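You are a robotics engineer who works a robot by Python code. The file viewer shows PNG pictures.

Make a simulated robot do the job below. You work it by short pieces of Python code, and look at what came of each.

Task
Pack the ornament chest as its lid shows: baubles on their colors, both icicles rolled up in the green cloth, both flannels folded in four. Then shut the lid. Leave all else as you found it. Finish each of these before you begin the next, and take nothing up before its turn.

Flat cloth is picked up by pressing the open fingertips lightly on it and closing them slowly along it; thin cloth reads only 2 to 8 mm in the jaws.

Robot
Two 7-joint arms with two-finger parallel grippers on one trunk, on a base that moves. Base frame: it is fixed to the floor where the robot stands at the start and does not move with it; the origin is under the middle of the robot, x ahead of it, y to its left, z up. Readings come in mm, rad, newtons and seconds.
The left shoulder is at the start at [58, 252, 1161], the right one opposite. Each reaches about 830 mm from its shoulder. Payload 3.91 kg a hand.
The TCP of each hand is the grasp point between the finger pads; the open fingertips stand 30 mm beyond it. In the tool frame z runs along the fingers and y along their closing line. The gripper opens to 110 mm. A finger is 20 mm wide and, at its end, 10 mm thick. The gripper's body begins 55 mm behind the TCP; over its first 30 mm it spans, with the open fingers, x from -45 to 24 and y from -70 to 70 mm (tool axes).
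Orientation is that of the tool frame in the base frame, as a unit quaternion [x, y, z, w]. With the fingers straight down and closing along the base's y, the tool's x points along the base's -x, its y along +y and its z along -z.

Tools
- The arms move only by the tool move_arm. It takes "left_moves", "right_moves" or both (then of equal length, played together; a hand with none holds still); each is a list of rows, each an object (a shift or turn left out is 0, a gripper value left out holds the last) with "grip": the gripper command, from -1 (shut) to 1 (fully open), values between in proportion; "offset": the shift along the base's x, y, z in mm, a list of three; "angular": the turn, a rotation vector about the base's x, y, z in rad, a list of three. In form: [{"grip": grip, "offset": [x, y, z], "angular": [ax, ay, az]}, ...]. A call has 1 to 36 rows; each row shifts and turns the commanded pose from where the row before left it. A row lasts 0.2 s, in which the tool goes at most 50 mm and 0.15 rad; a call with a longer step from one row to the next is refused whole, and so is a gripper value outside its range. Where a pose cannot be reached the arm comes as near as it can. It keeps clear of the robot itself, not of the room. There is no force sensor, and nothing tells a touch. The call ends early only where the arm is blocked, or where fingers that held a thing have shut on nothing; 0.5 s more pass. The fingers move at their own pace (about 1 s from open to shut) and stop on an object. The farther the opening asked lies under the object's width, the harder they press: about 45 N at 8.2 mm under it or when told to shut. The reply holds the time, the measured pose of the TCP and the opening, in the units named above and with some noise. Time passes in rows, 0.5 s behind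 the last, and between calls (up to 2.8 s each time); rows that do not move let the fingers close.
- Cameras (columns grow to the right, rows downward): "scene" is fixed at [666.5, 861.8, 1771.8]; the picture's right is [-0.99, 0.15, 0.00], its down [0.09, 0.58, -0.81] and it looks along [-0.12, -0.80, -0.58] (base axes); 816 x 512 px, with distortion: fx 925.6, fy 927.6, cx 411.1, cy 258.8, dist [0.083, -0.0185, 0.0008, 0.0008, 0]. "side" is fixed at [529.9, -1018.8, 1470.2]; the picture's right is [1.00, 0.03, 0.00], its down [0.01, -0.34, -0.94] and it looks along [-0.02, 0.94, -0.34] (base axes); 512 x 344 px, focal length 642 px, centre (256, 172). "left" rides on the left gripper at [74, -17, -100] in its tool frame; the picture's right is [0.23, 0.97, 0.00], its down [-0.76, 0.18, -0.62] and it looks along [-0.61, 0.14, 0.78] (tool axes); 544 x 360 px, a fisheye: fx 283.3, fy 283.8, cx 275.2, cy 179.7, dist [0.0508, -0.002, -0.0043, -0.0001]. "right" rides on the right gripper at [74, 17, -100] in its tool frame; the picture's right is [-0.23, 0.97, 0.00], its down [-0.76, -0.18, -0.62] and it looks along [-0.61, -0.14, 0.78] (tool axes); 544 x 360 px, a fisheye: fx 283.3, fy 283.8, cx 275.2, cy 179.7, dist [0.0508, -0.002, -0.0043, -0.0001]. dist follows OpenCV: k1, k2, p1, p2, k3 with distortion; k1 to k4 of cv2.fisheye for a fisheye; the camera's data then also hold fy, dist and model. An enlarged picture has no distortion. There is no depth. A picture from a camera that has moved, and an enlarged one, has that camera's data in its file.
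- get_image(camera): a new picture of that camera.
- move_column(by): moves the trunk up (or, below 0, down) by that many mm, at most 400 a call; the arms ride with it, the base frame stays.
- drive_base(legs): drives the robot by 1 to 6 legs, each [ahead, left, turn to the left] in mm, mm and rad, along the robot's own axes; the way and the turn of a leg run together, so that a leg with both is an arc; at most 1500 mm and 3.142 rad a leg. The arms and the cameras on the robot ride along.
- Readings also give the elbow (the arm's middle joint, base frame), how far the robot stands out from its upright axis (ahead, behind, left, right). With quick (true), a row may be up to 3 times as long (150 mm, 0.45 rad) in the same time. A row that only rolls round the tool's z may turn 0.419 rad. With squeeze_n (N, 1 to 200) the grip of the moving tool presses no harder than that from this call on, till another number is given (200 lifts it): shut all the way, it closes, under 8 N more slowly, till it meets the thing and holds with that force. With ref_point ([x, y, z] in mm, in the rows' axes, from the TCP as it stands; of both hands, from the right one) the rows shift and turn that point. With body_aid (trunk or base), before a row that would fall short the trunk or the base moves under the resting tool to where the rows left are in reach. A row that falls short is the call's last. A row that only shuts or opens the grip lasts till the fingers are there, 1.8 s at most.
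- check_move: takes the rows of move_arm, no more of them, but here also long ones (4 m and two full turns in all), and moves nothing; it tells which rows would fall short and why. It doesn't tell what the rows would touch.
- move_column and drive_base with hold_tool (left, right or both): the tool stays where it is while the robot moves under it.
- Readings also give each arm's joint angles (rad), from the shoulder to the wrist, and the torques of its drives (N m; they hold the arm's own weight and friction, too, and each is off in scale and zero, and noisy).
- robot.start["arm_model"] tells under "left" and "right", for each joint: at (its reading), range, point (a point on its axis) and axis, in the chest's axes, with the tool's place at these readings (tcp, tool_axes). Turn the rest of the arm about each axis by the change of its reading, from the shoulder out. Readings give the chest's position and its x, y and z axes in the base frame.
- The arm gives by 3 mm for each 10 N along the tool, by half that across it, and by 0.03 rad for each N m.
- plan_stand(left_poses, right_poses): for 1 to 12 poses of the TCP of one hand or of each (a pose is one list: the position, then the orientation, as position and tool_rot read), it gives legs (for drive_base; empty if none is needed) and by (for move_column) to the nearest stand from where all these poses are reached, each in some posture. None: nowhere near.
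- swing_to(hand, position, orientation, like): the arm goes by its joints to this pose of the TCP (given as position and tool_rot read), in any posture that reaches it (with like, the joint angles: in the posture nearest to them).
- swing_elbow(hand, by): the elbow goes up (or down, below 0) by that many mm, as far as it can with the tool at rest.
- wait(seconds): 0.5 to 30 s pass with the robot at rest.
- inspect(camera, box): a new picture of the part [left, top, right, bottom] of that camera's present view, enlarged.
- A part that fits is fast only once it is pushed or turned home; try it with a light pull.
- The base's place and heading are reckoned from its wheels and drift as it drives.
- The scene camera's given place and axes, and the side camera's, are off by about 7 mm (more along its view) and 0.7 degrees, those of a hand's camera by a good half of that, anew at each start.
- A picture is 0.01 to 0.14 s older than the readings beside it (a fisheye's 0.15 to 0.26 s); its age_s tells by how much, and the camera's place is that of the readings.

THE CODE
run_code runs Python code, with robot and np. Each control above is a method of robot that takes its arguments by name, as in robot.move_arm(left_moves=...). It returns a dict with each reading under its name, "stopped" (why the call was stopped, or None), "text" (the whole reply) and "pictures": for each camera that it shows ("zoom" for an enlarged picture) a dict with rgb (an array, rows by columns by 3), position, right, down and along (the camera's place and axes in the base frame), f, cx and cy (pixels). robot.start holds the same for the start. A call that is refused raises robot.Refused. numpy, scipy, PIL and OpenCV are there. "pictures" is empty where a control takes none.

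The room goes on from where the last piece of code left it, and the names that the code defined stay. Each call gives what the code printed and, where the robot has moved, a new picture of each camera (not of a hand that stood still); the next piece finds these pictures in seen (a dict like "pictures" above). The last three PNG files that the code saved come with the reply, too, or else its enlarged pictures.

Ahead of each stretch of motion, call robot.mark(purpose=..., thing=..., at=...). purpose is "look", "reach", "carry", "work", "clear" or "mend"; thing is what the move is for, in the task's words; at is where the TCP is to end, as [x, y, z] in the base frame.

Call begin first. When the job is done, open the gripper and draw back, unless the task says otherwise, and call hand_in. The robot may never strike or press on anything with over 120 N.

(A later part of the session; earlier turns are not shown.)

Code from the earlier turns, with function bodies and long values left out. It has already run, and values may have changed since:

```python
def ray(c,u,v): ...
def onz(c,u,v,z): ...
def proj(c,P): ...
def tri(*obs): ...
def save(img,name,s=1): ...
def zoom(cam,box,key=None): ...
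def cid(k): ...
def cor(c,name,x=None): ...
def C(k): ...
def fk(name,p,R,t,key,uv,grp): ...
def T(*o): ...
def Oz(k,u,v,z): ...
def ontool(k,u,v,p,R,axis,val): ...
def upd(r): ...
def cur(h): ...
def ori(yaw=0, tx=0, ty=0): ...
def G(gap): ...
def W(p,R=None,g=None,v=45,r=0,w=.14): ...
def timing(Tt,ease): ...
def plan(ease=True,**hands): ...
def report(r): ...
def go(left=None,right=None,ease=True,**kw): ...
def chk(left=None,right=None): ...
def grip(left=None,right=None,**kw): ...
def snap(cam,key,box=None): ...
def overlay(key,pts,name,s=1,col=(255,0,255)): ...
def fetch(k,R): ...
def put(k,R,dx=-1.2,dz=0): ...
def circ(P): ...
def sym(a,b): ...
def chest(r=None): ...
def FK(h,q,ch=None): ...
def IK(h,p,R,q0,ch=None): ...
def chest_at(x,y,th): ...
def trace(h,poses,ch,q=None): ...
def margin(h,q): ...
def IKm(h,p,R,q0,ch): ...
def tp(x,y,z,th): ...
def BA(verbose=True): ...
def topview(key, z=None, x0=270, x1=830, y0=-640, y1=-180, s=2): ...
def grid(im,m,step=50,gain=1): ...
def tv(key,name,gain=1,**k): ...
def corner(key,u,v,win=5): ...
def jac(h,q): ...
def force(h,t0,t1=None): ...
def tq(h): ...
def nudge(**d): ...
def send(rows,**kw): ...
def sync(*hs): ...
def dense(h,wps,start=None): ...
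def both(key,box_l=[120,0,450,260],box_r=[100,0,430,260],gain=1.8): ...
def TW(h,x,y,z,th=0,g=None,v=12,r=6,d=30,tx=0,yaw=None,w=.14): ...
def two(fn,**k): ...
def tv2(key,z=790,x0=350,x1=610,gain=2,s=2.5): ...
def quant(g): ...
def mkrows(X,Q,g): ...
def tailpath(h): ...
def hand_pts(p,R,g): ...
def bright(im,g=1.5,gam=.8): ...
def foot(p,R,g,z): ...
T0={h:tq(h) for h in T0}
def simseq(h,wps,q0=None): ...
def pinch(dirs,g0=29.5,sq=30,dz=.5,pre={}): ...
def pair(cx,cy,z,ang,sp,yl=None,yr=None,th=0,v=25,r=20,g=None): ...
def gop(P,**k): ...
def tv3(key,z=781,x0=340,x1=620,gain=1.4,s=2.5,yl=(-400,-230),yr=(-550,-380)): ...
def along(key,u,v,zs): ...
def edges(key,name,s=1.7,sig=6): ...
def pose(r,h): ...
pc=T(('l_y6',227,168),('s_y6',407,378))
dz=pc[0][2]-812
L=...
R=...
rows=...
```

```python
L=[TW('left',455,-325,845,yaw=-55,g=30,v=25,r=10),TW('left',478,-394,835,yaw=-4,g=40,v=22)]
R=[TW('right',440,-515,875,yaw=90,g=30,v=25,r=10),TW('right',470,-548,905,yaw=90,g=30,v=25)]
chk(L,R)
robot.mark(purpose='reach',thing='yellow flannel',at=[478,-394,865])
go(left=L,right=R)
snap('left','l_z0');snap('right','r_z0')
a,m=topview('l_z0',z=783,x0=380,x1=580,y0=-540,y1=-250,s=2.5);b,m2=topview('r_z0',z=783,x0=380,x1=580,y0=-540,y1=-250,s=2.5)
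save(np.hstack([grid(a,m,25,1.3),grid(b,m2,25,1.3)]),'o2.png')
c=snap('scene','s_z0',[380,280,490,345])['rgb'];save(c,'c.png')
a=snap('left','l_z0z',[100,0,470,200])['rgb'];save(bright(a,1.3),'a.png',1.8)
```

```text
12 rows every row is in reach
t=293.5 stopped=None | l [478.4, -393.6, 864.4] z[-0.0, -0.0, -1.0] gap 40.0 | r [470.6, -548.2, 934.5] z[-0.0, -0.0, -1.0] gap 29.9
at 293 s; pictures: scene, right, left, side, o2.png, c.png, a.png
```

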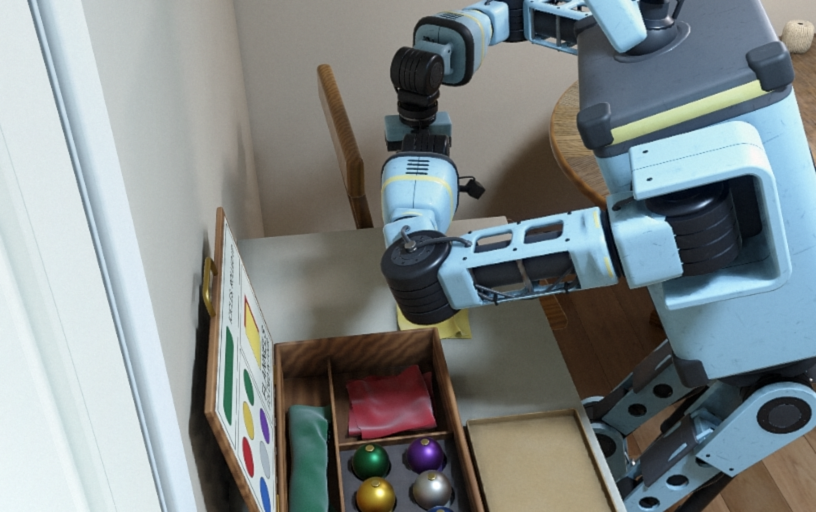

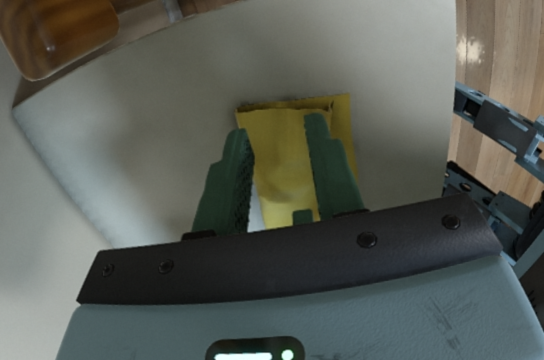

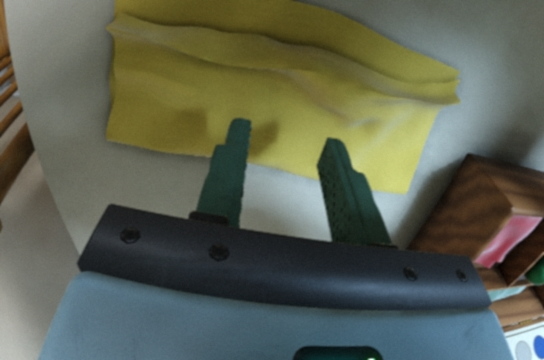

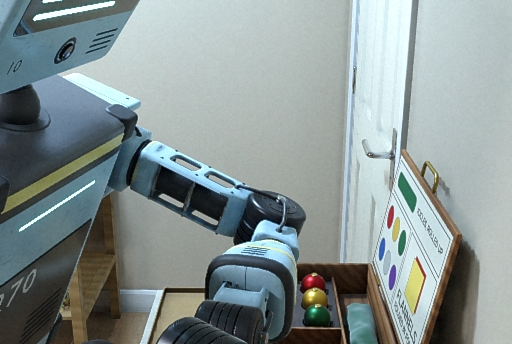

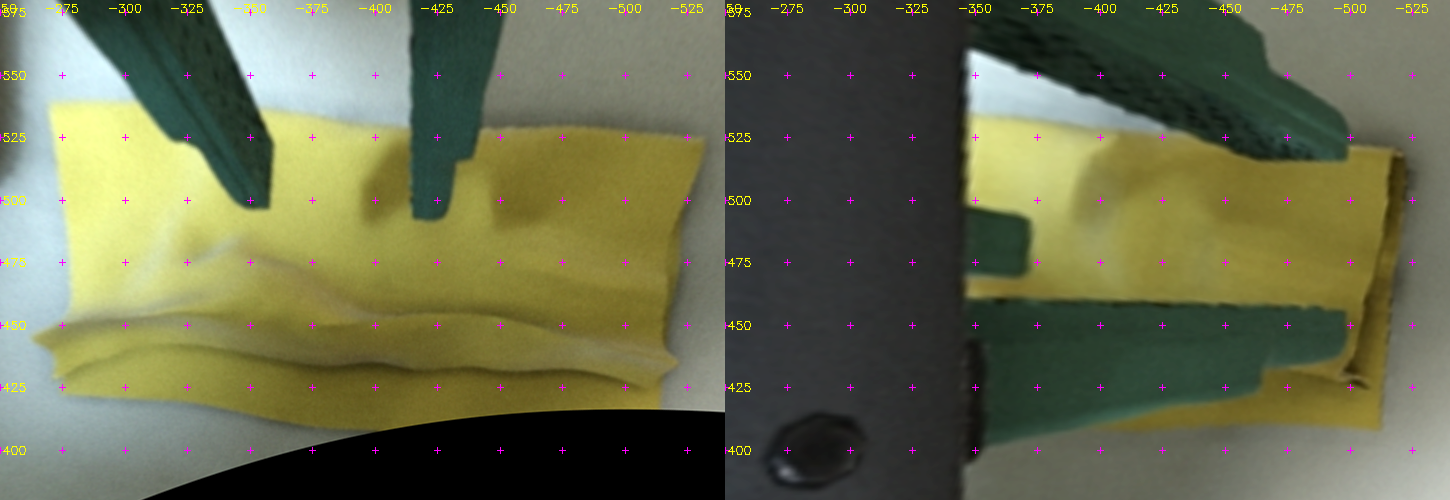

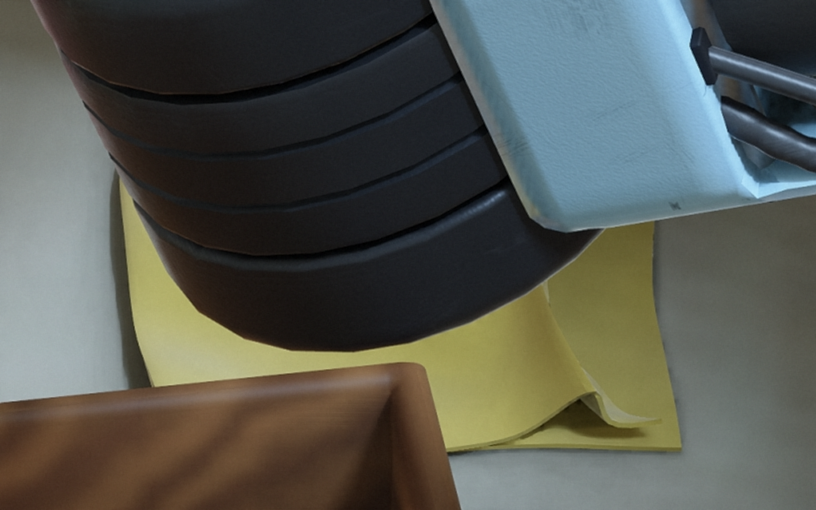

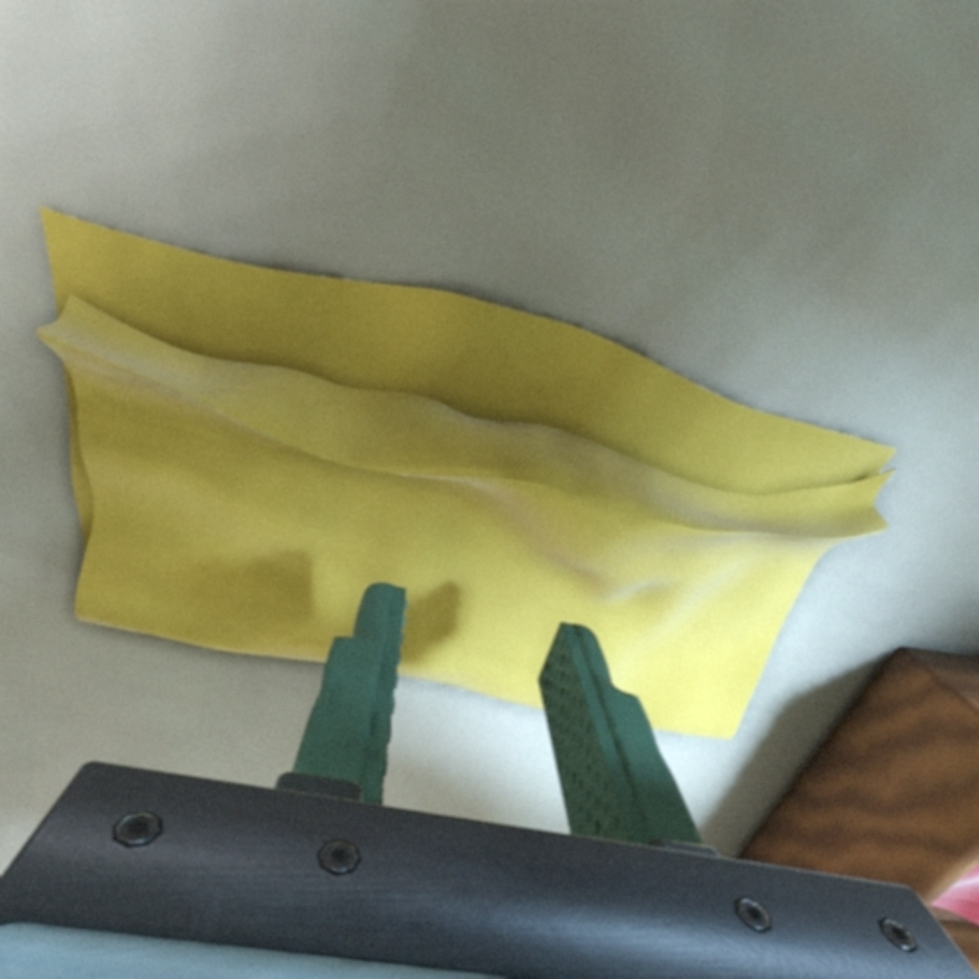

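```python
go(left=[TW('left',479,-396,808,yaw=-4,g=40,v=18,r=4),TW('left',479,-396,789,yaw=-4,g=40,v=10)])
T0['left']=tq('left')
go(left=[TW('left',479,-396,777.4,yaw=-4,g=40,v=5)])
print(force('left',T0['left']))
try:
    pinch({'left':[-.07,-.997,0]},g0=39.5,sq=30,dz=.5)
except RuntimeError: pass
a=snap('left','l_z1',[110,0,470,240])['rgb'];save(bright(a,1.5),'a.png',1.6)
```

```text
t=294.9 stopped=None | l [479.7, -395.9, 818.0] z[0.0, 0.0, -1.0] gap 40.0 | r [470.5, -548.5, 934.5] z[-0.0, -0.0, -1.0] gap 29.9
t=295.8 stopped=None | l [479.5, -396.0, 811.9] z[0.0, -0.01, -1.0] gap 40.0 | r [470.0, -547.9, 934.9] z[-0.0, -0.0, -1.0] gap 29.9
[-0.8  2.8 13.2]
t=298.3 stopped=None | l [477.5, -414.4, 811.8] z[0.01, -0.0, -1.0] gap 3.2 | r [470.2, -548.2, 934.8] z[-0.0, -0.0, -1.0] gap 29.9
at 298 s; pictures: scene, left, side, a.png
```

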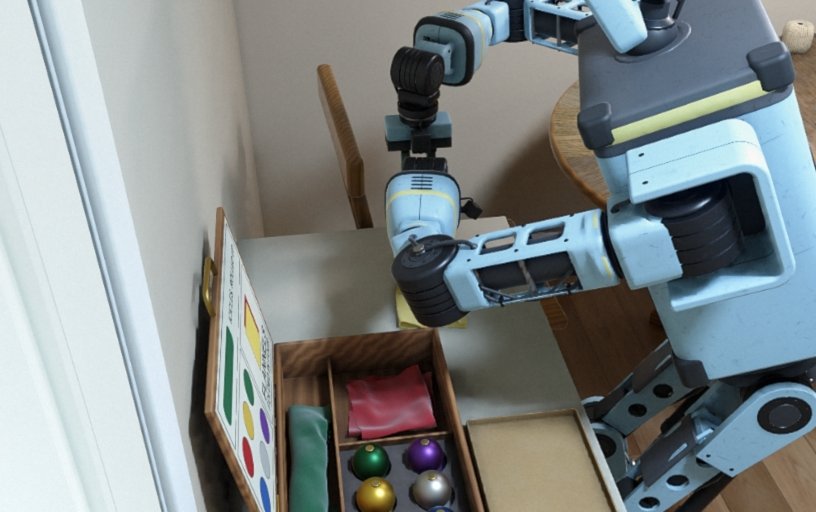

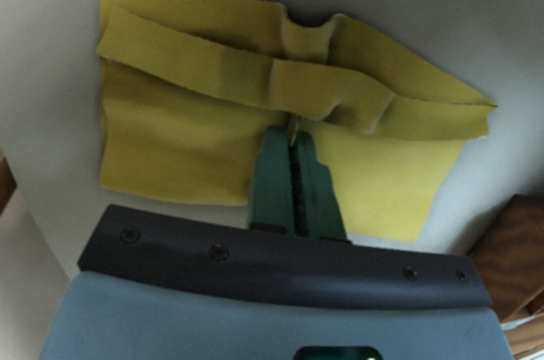

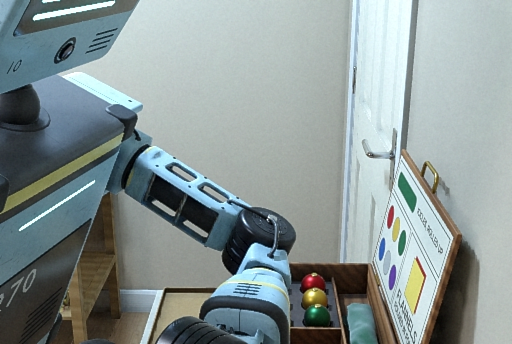

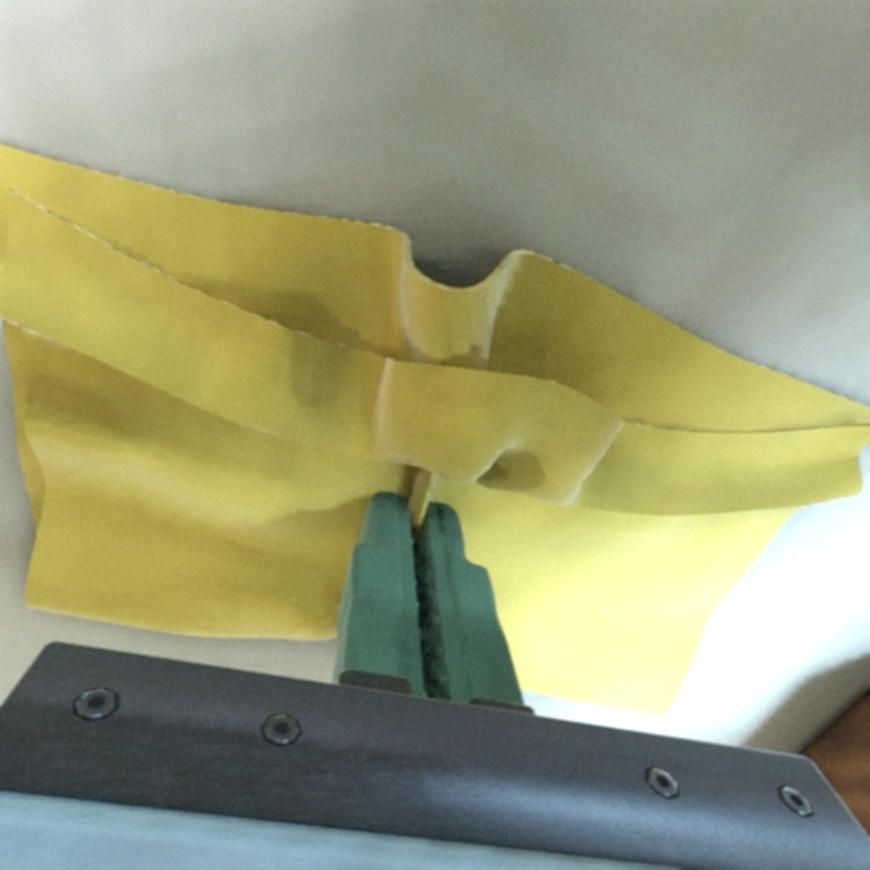

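```python
robot.mark(purpose='work',thing='yellow flannel',at=[490,-395,935])
go(left=[TW('left',477.5,-414,800,yaw=-4,v=8,r=3),TW('left',479,-410,860,yaw=-4,v=18,r=10),TW('left',490,-395,905,yaw=-4,v=18)])
robot.wait(seconds=.5)
a=snap('left','l_z2',[150,20,430,240])['rgb'];save(bright(a,1.4),'a.png',1.6)
b=snap('right','r_z2',[210,90,390,240])['rgb'];save(bright(b,1.4),'b.png',1.4)
c=snap('scene','s_z2',[370,220,500,320])['rgb'];save(c,'c.png')
```

```text
t=300.7 stopped=None | l [490.0, -394.3, 934.3] z[0.01, -0.0, -1.0] gap 3.2 | r [470.4, -548.5, 934.9] z[-0.0, -0.0, -1.0] gap 29.9
at 302 s; pictures: scene, left, side, a.png, b.png, c.png
```

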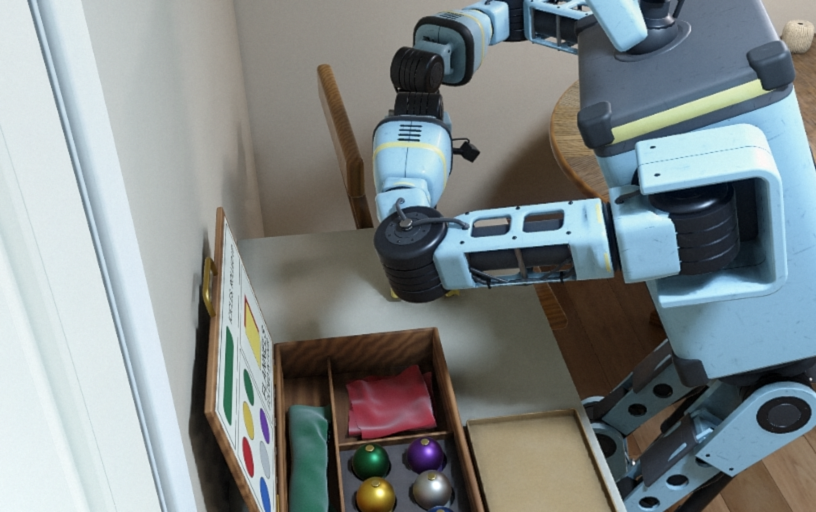

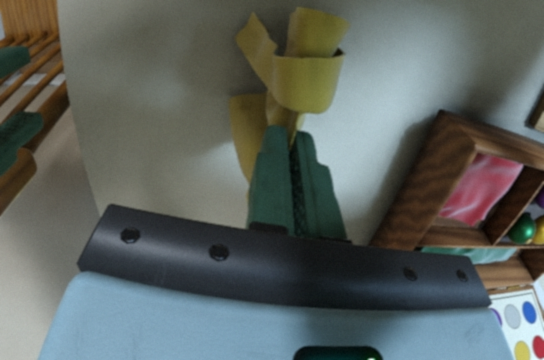

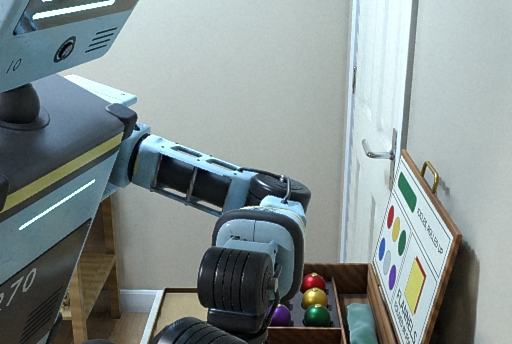

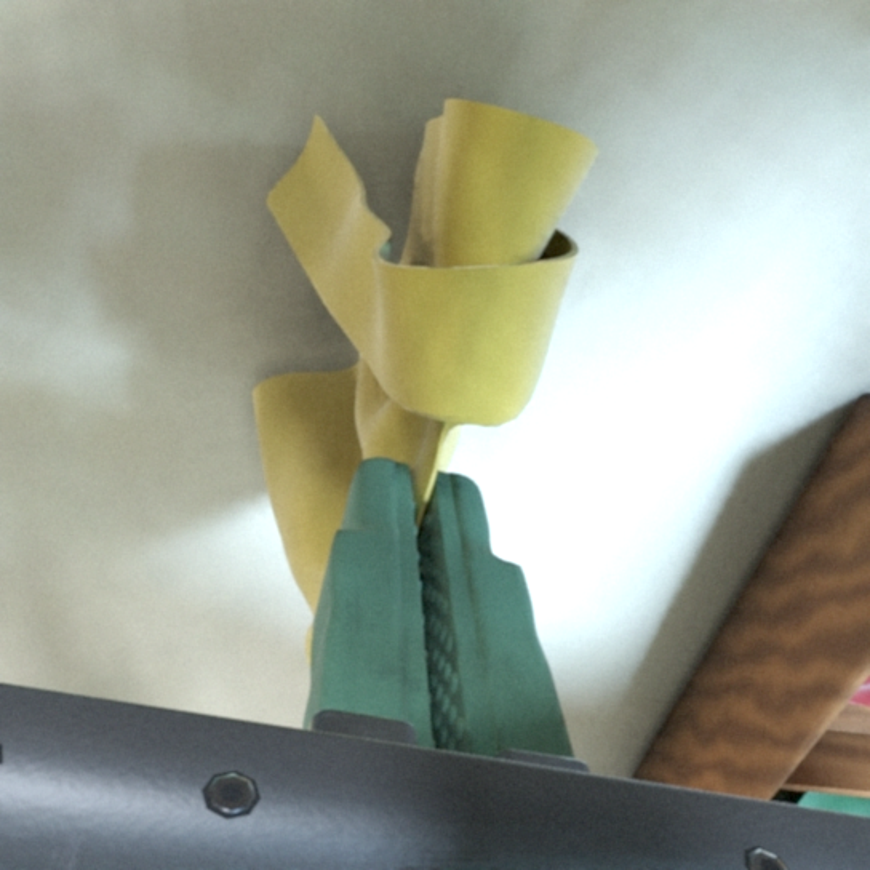

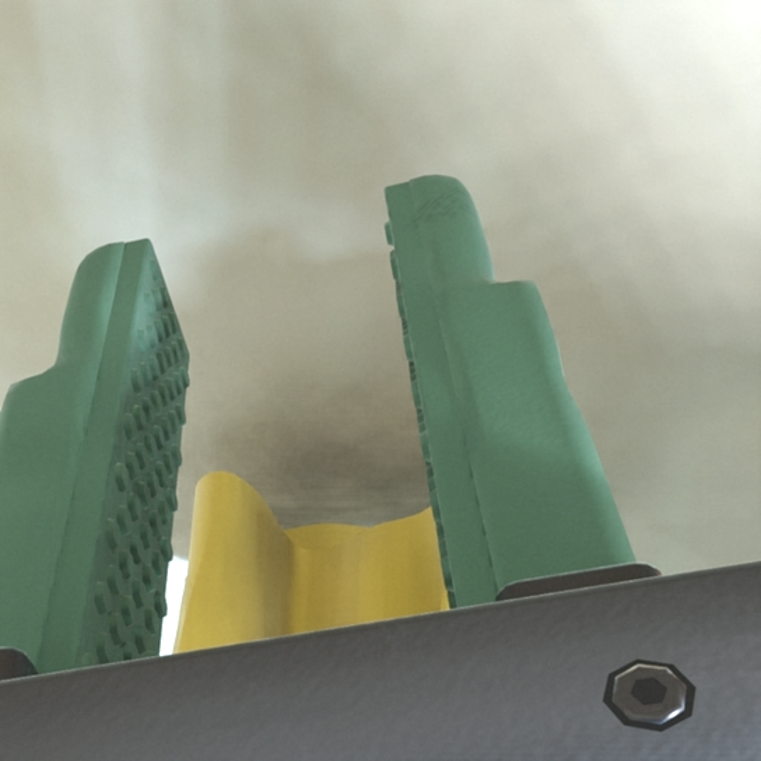

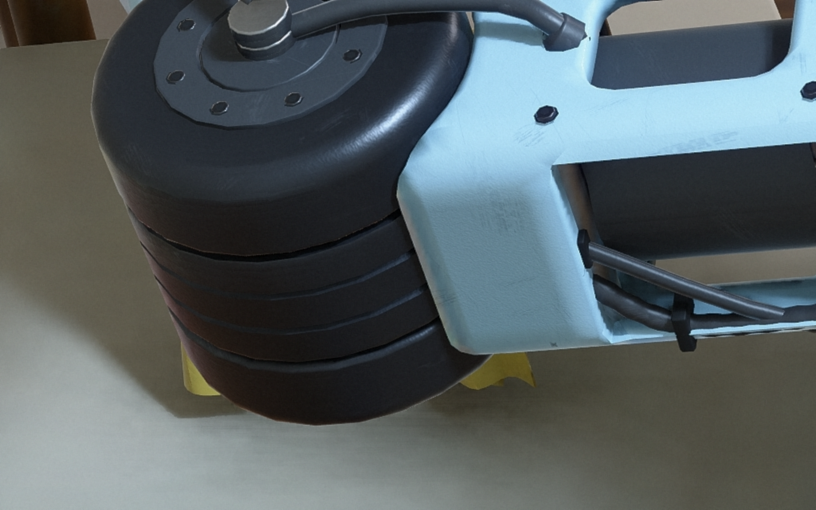

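```python
L=[TW('left',560,-335,910,yaw=-2,v=24,r=15),TW('left',587,-275,898,yaw=0,v=22,r=12),TW('left',587,-225,887,yaw=0,v=18,r=10),TW('left',587,-160,880,yaw=0,tx=-5,v=17,r=12),TW('left',587,-113,871,yaw=0,tx=-10,v=14,r=8),TW('left',587,-92,835,yaw=0,tx=-14,v=12)]
chk(L)
robot.mark(purpose='carry',thing='yellow flannel',at=[587,-85,864])
go(left=L)
a=snap('left','l_z3',[100,0,450,260])['rgb'];save(bright(a,1.6),'a.png',1.6)
c=snap('scene','s_z3',[320,345,460,450])['rgb'];save(bright(c,1.2),'c.png')
```

```text
22 rows every row is in reach
t=307.1 stopped=None | l [587.1, -83.8, 862.9] z[0.0, -0.24, -0.97] gap 3.2 | r [470.4, -548.5, 934.9] z[-0.0, -0.0, -1.0] gap 29.9
at 307 s; pictures: scene, left, side, a.png, c.png
```

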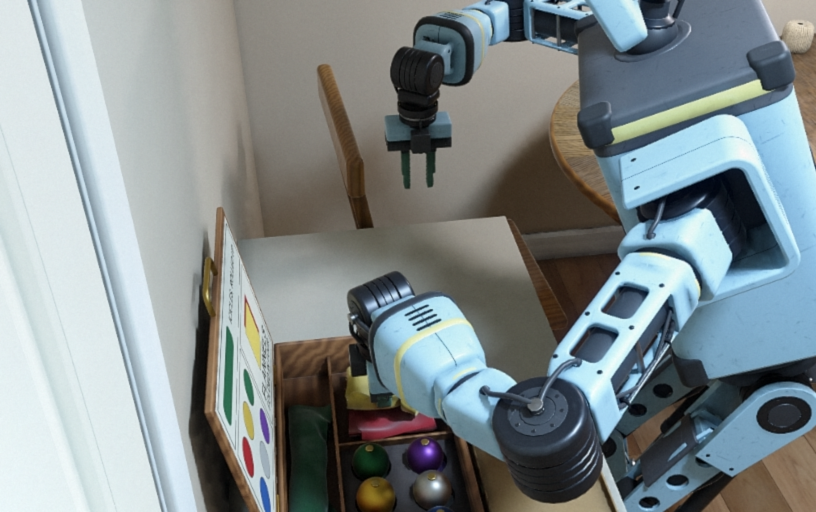

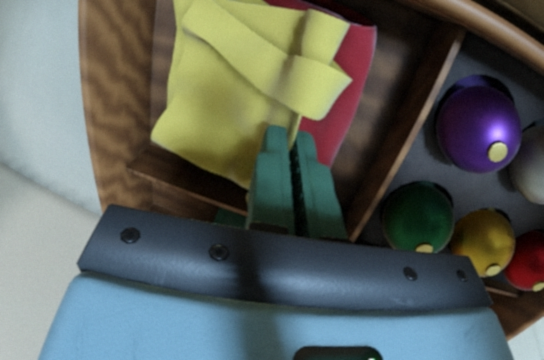

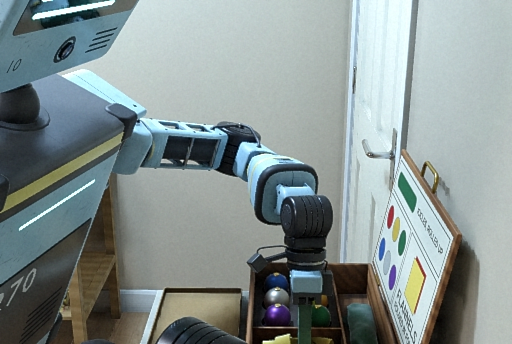

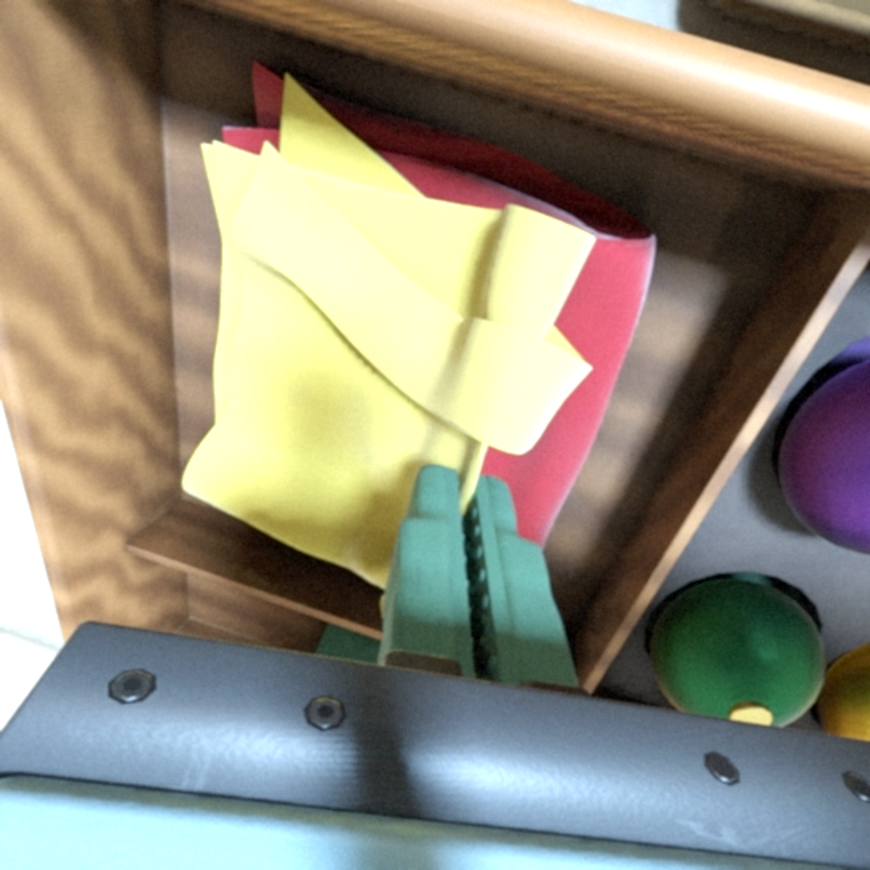

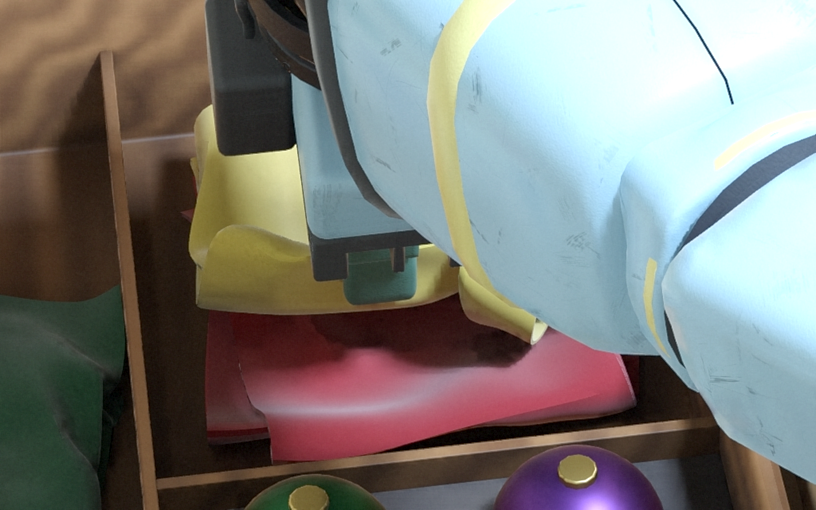

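```python
robot.mark(purpose='carry',thing='yellow flannel',at=[587,-64,845])
go(left=[TW('left',587,-78,817,yaw=0,tx=-25,v=8,w=.07)])
robot.mark(purpose='clear',thing='yellow flannel',at=[587,-58,895])
grip(left=18)
go(left=[TW('left',587,-62,823,yaw=0,tx=-22,g=18,v=8,r=4),TW('left',587,-62,865,yaw=0,tx=-8,g=18,v=16)])
a=snap('left','l_z4',[100,0,450,260])['rgb'];save(bright(a,1.3),'a.png',1.6)
c=snap('scene','s_z4',[320,345,460,450])['rgb'];save(bright(c,1.1),'c.png')
snap('left','l_z4f')
a,m=topview('l_z4f',z=805,x0=480,x1=680,y0=-230,y1=-10,s=3.5);save(grid(a,m,25,1.1),'o2.png')
```

```text
t=308.4 stopped=None | l [587.0, -65.2, 843.4] z[0.0, -0.43, -0.9] gap 3.2 | r [470.4, -548.5, 934.8] z[-0.0, -0.0, -1.0] gap 29.9
t=309.0 stopped=None | l [586.9, -65.4, 843.3] z[0.0, -0.43, -0.9] gap 18.4 | r [470.4, -548.5, 934.8] z[-0.0, -0.0, -1.0] gap 29.9
t=310.7 stopped=None | l [586.9, -57.3, 894.3] z[0.0, -0.14, -0.99] gap 18.4 | r [470.5, -548.3, 934.9] z[-0.0, -0.0, -1.0] gap 29.9
at 311 s; pictures: scene, left, side, a.png, c.png, o2.png
```

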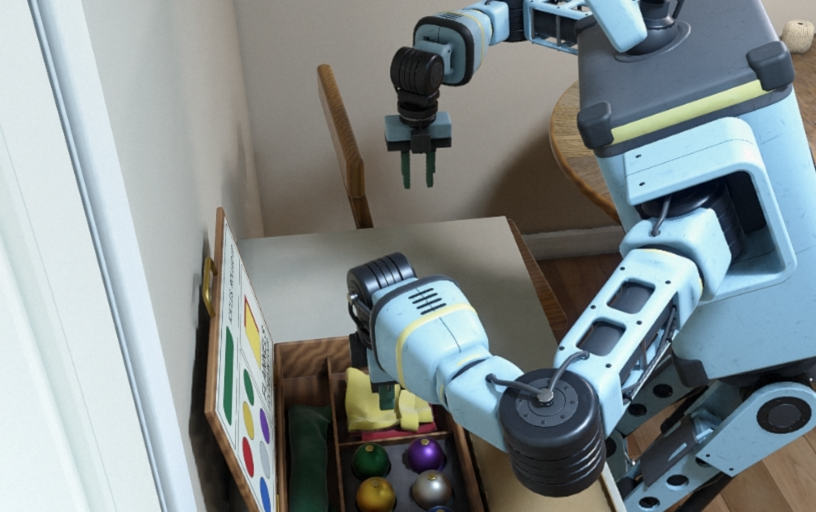

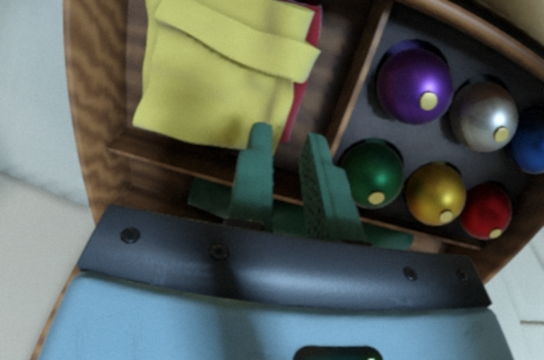

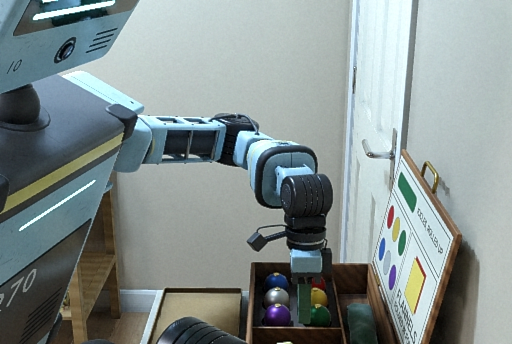

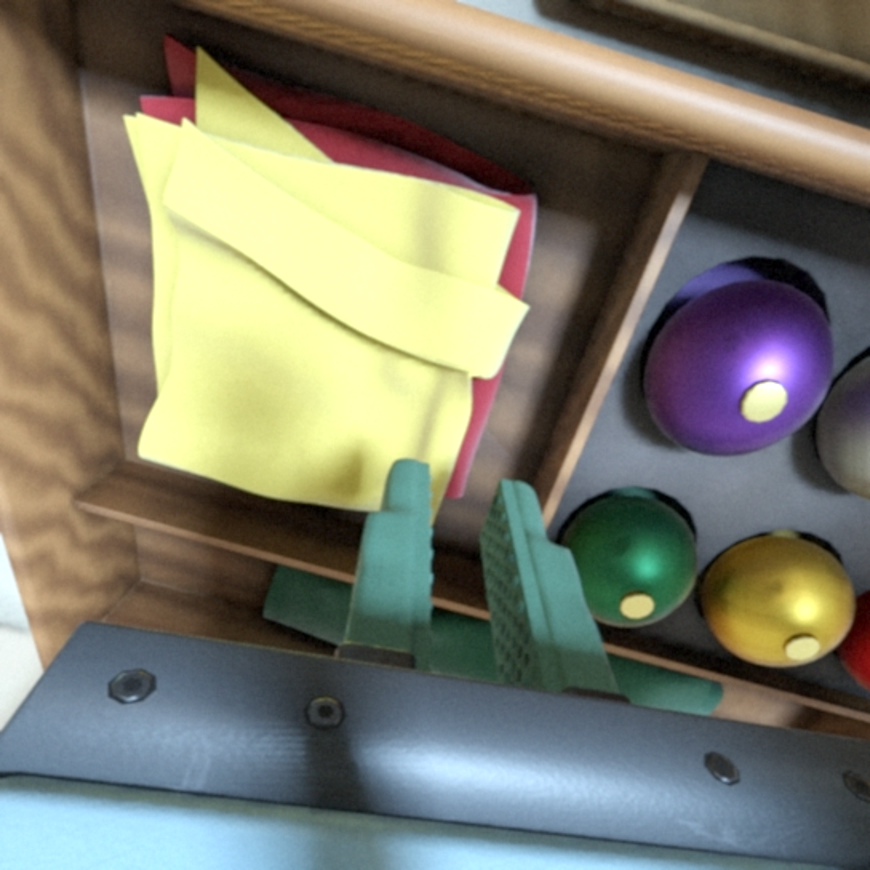

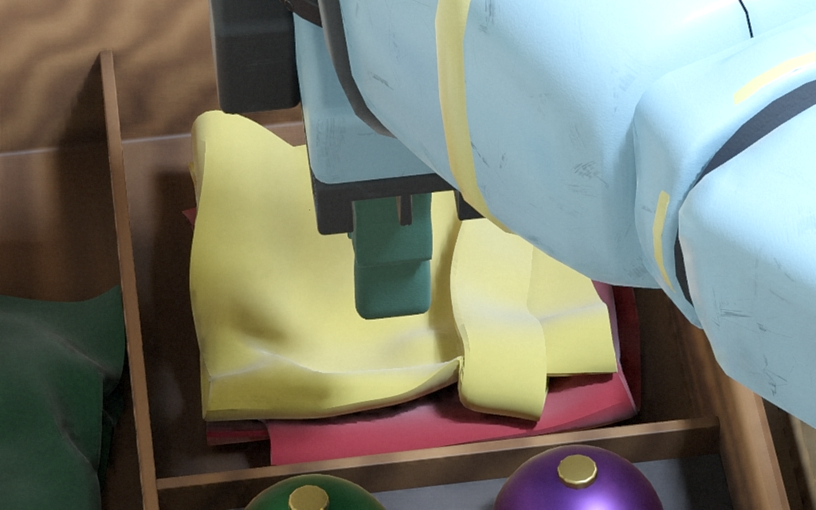

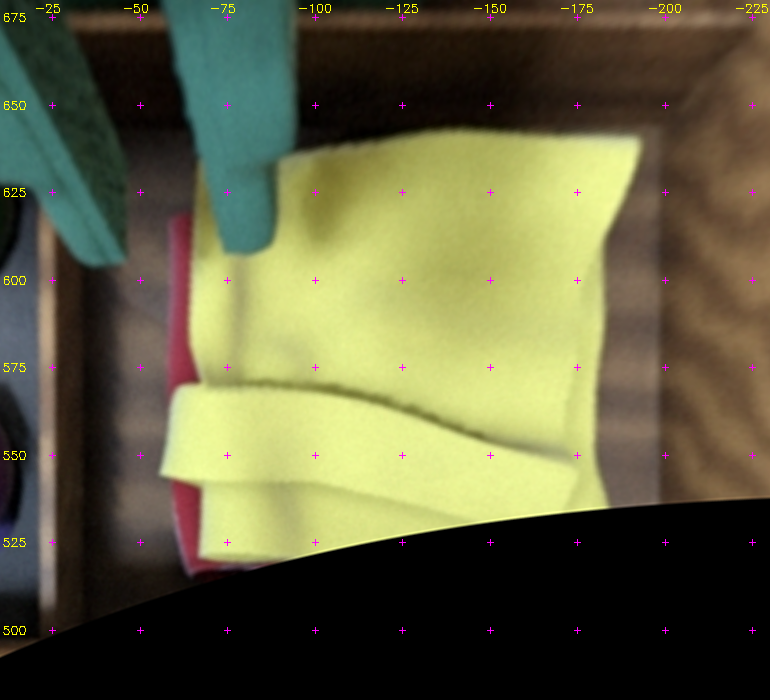

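```python
k=1.6
print('crease corner',T(('l_z4',140/k,455/k),('s_z4',200,116)))
print('collar tip',T(('l_z4',529/k,308/k),('s_z4',543,420)))
print('inner fold end',T(('l_z4',518/k,210/k),('s_z4',618,372)))
print('red corner',T(('l_z4',462/k,497/k),('s_z4',273,463)))
d=snap('side','d_z4',[245,290,365,344])['rgb'];save(bright(d,1.3),'c.png',1.6)
a=snap('left','l_z4b',[110,60,230,180])['rgb'];save(bright(a,1.0),'a.png',1.4)
c=snap('scene','s_z4b',[330,358,380,398])['rgb'];save(c,'b.png')
```

```text
crease corner (array([ 630.3, -181.9,  819.6]), [0.0, 0.0])
collar tip (array([543.8, -54.7, 805.2]), [1.4, 1.4])
inner fold end (array([519.8, -66.7, 808.6]), [1.2, 1.2])
red corner (array([621.2, -56.8, 797.6]), [0.8, 0.8])
at 311 s; pictures: c.png, a.png, b.png
```

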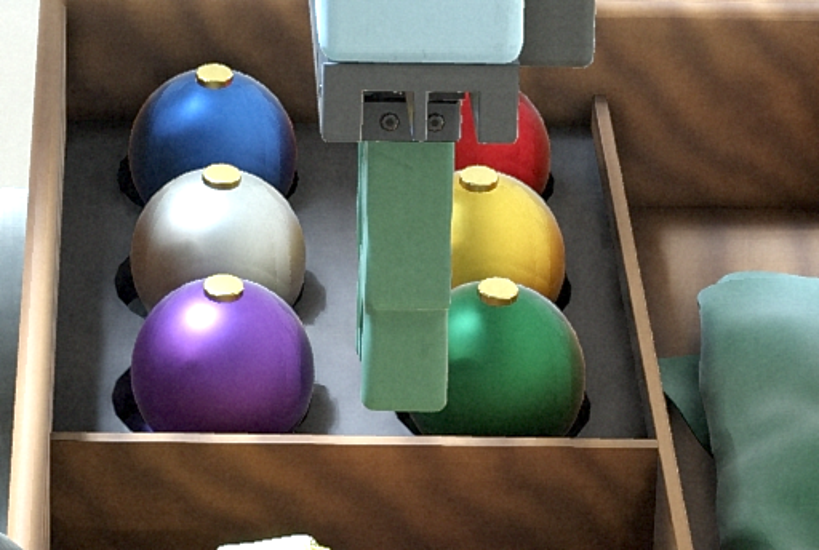

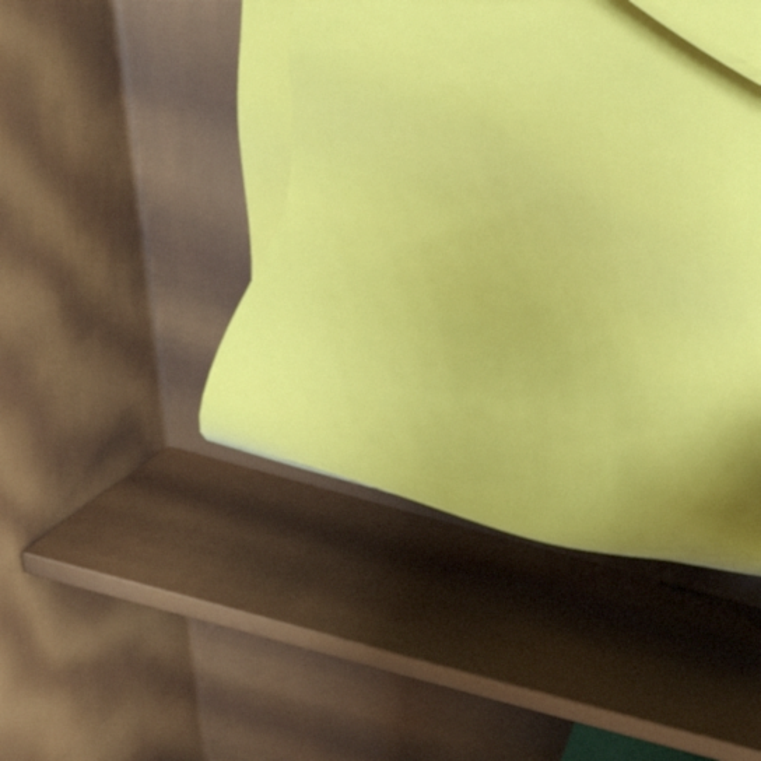

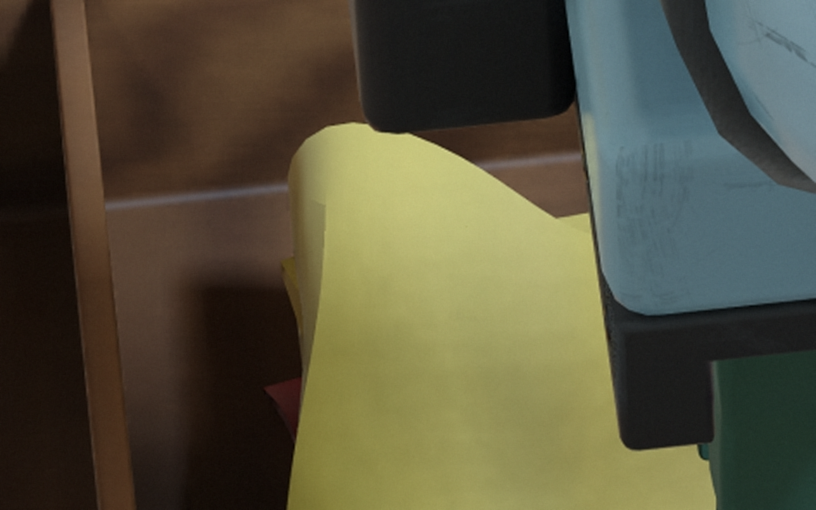

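```python
d=snap('side','d_h',[385,140,475,245])['rgb'];save(d,'a.png',2);print(d.shape)
c=snap('scene','s_h',[170,195,270,330])['rgb'];save(bright(c,1.4),'b.png',1.5);print(c.shape)
c=snap('scene','s_h2',[240,330,320,512])['rgb'];save(bright(c,1.5),'c.png',1.5);print(c.shape)
```

```text
(344, 512, 3)
(510, 816, 3)
(510, 816, 3)
at 311 s; pictures: a.png, b.png, c.png
```

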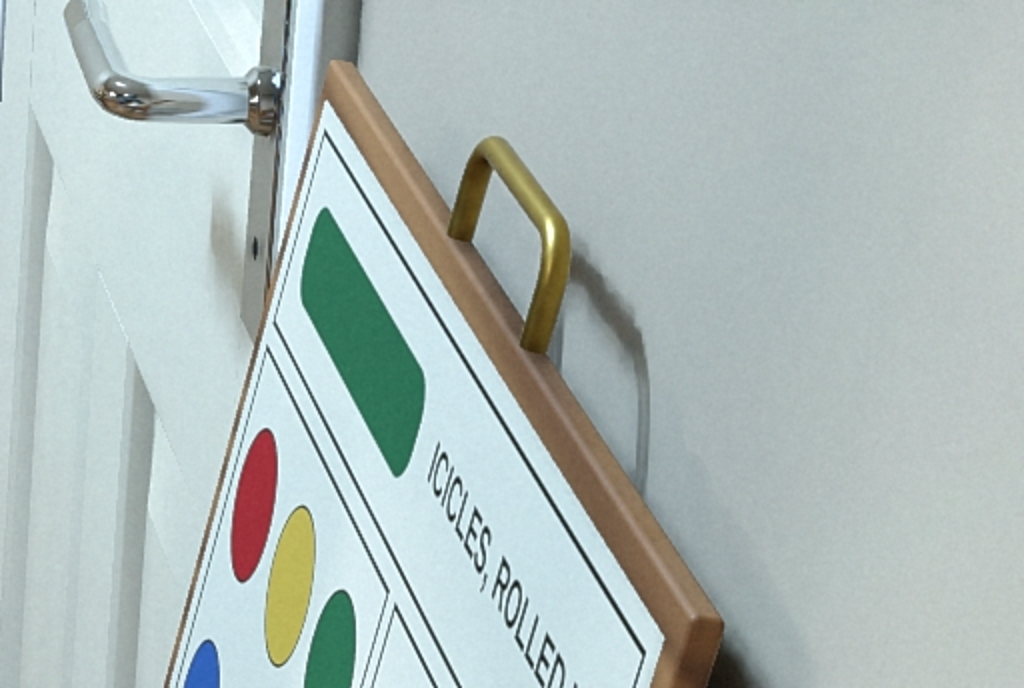

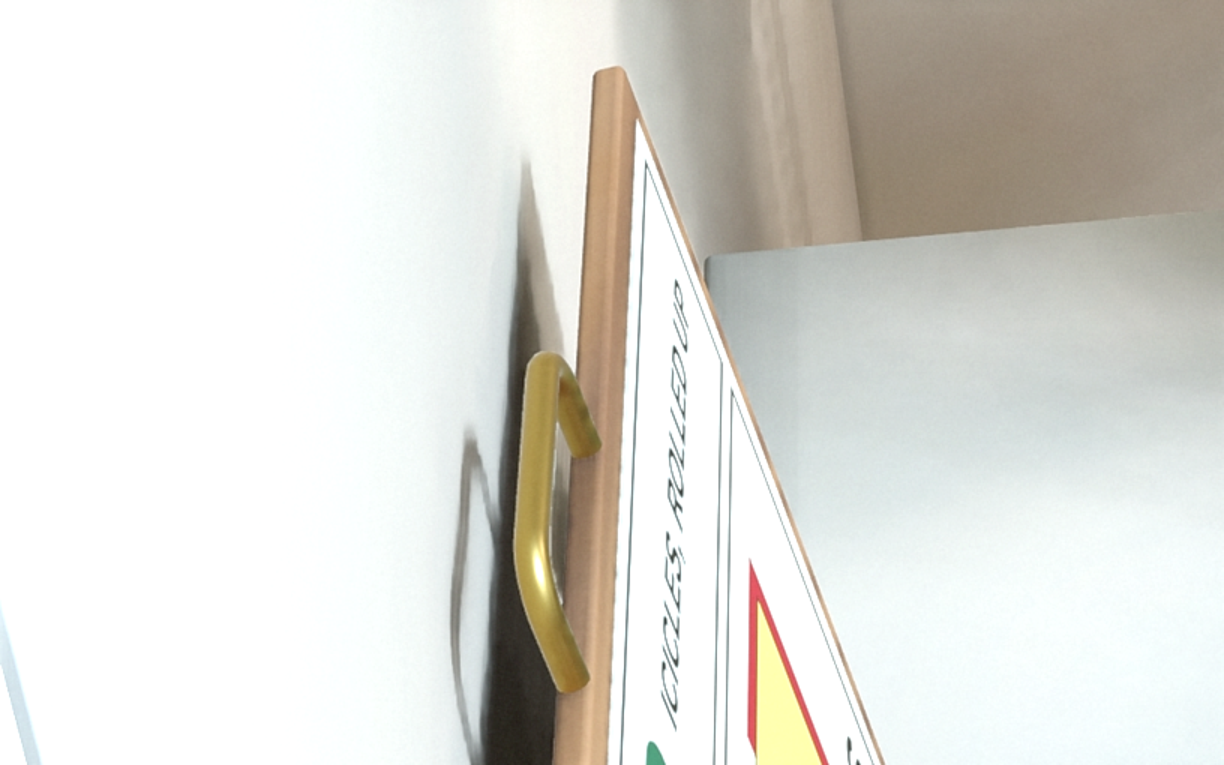

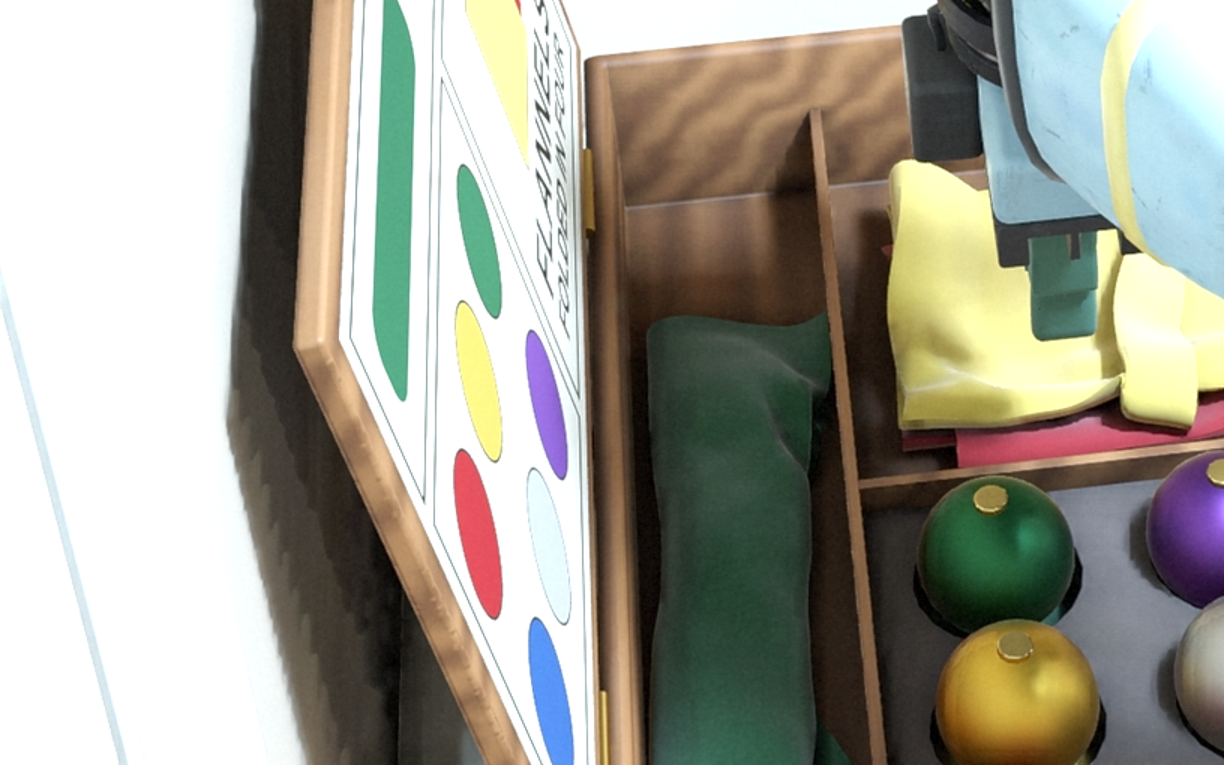

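```python
def S1(u,v): return ('s_h',u/1.5,v/1.5)
def D1(u,v): return ('d_h',u/2,v/2)
print('foot -y',T(S1(586,447),D1(535,346)))
print('foot +y',T(S1(573,683),D1(460,235)))
print('bend -y',T(S1(544,368),D1(554,232)))
print('bend +y',T(S1(533,572),D1(490,152)))
print('lid corner -y outer',T(S1(595,73),D1(724,622)),'inner',T(S1(623,68),D1(692,618)))
print('lid corner +y outer',T(('s_h2',295/1.5,349/1.5),D1(352,62)),'inner',T(('s_h2',328/1.5,349/1.5),D1(331,60)))
for z in (852,855):
    print(z,'hinge',Oz('s_h2',588/1.5,150/1.5,z),Oz('s_h2',592/1.5,235/1.5,z),Oz('s_h2',604/1.5,692/1.5,z),'chest corner',Oz('s_h2',586/1.5,58/1.5,z))
print('table back edge',Oz('s_h',705/1.5,262/1.5,779.5))
d=snap('side','d_h2',[340,245,420,344])['rgb'];save(bright(d,1.3),'a.png',2)
```

```text
foot -y (array([ 783.7,  -65.3, 1098.9]), [0.2, 0.2])
foot +y (array([ 783.3,   14.4, 1098.4]), [0.5, 0.5])
bend -y (array([ 788. ,  -57.4, 1125.4]), [0.7, 0.7])
bend +y (array([ 787.8,    9.2, 1123. ]), [0.7, 0.7])
lid corner -y outer (array([ 787.1, -217.6, 1097.4]), [0.1, 0.1]) inner (array([ 780.4, -217.5, 1098.2]), [0.1, 0.1])
lid corner +y outer (array([ 785.5,  167.5, 1096.9]), [0.9, 0.9]) inner (array([ 778.6,  168.3, 1097. ]), [0.0, 0.0])
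852 hinge [ 735.7 -169.4  852. ] [ 735.1 -126.7  852. ] [735.1  69.5 852. ] chest corner [ 735.6 -218.   852. ]
855 hinge [ 735.5 -166.   855. ] [ 734.9 -123.5  855. ] [734.8  72.1 855. ] chest corner [ 735.4 -214.5  855. ]
table back edge [ 806.1 -608.7  779.5]
at 311 s; pictures: a.png
```

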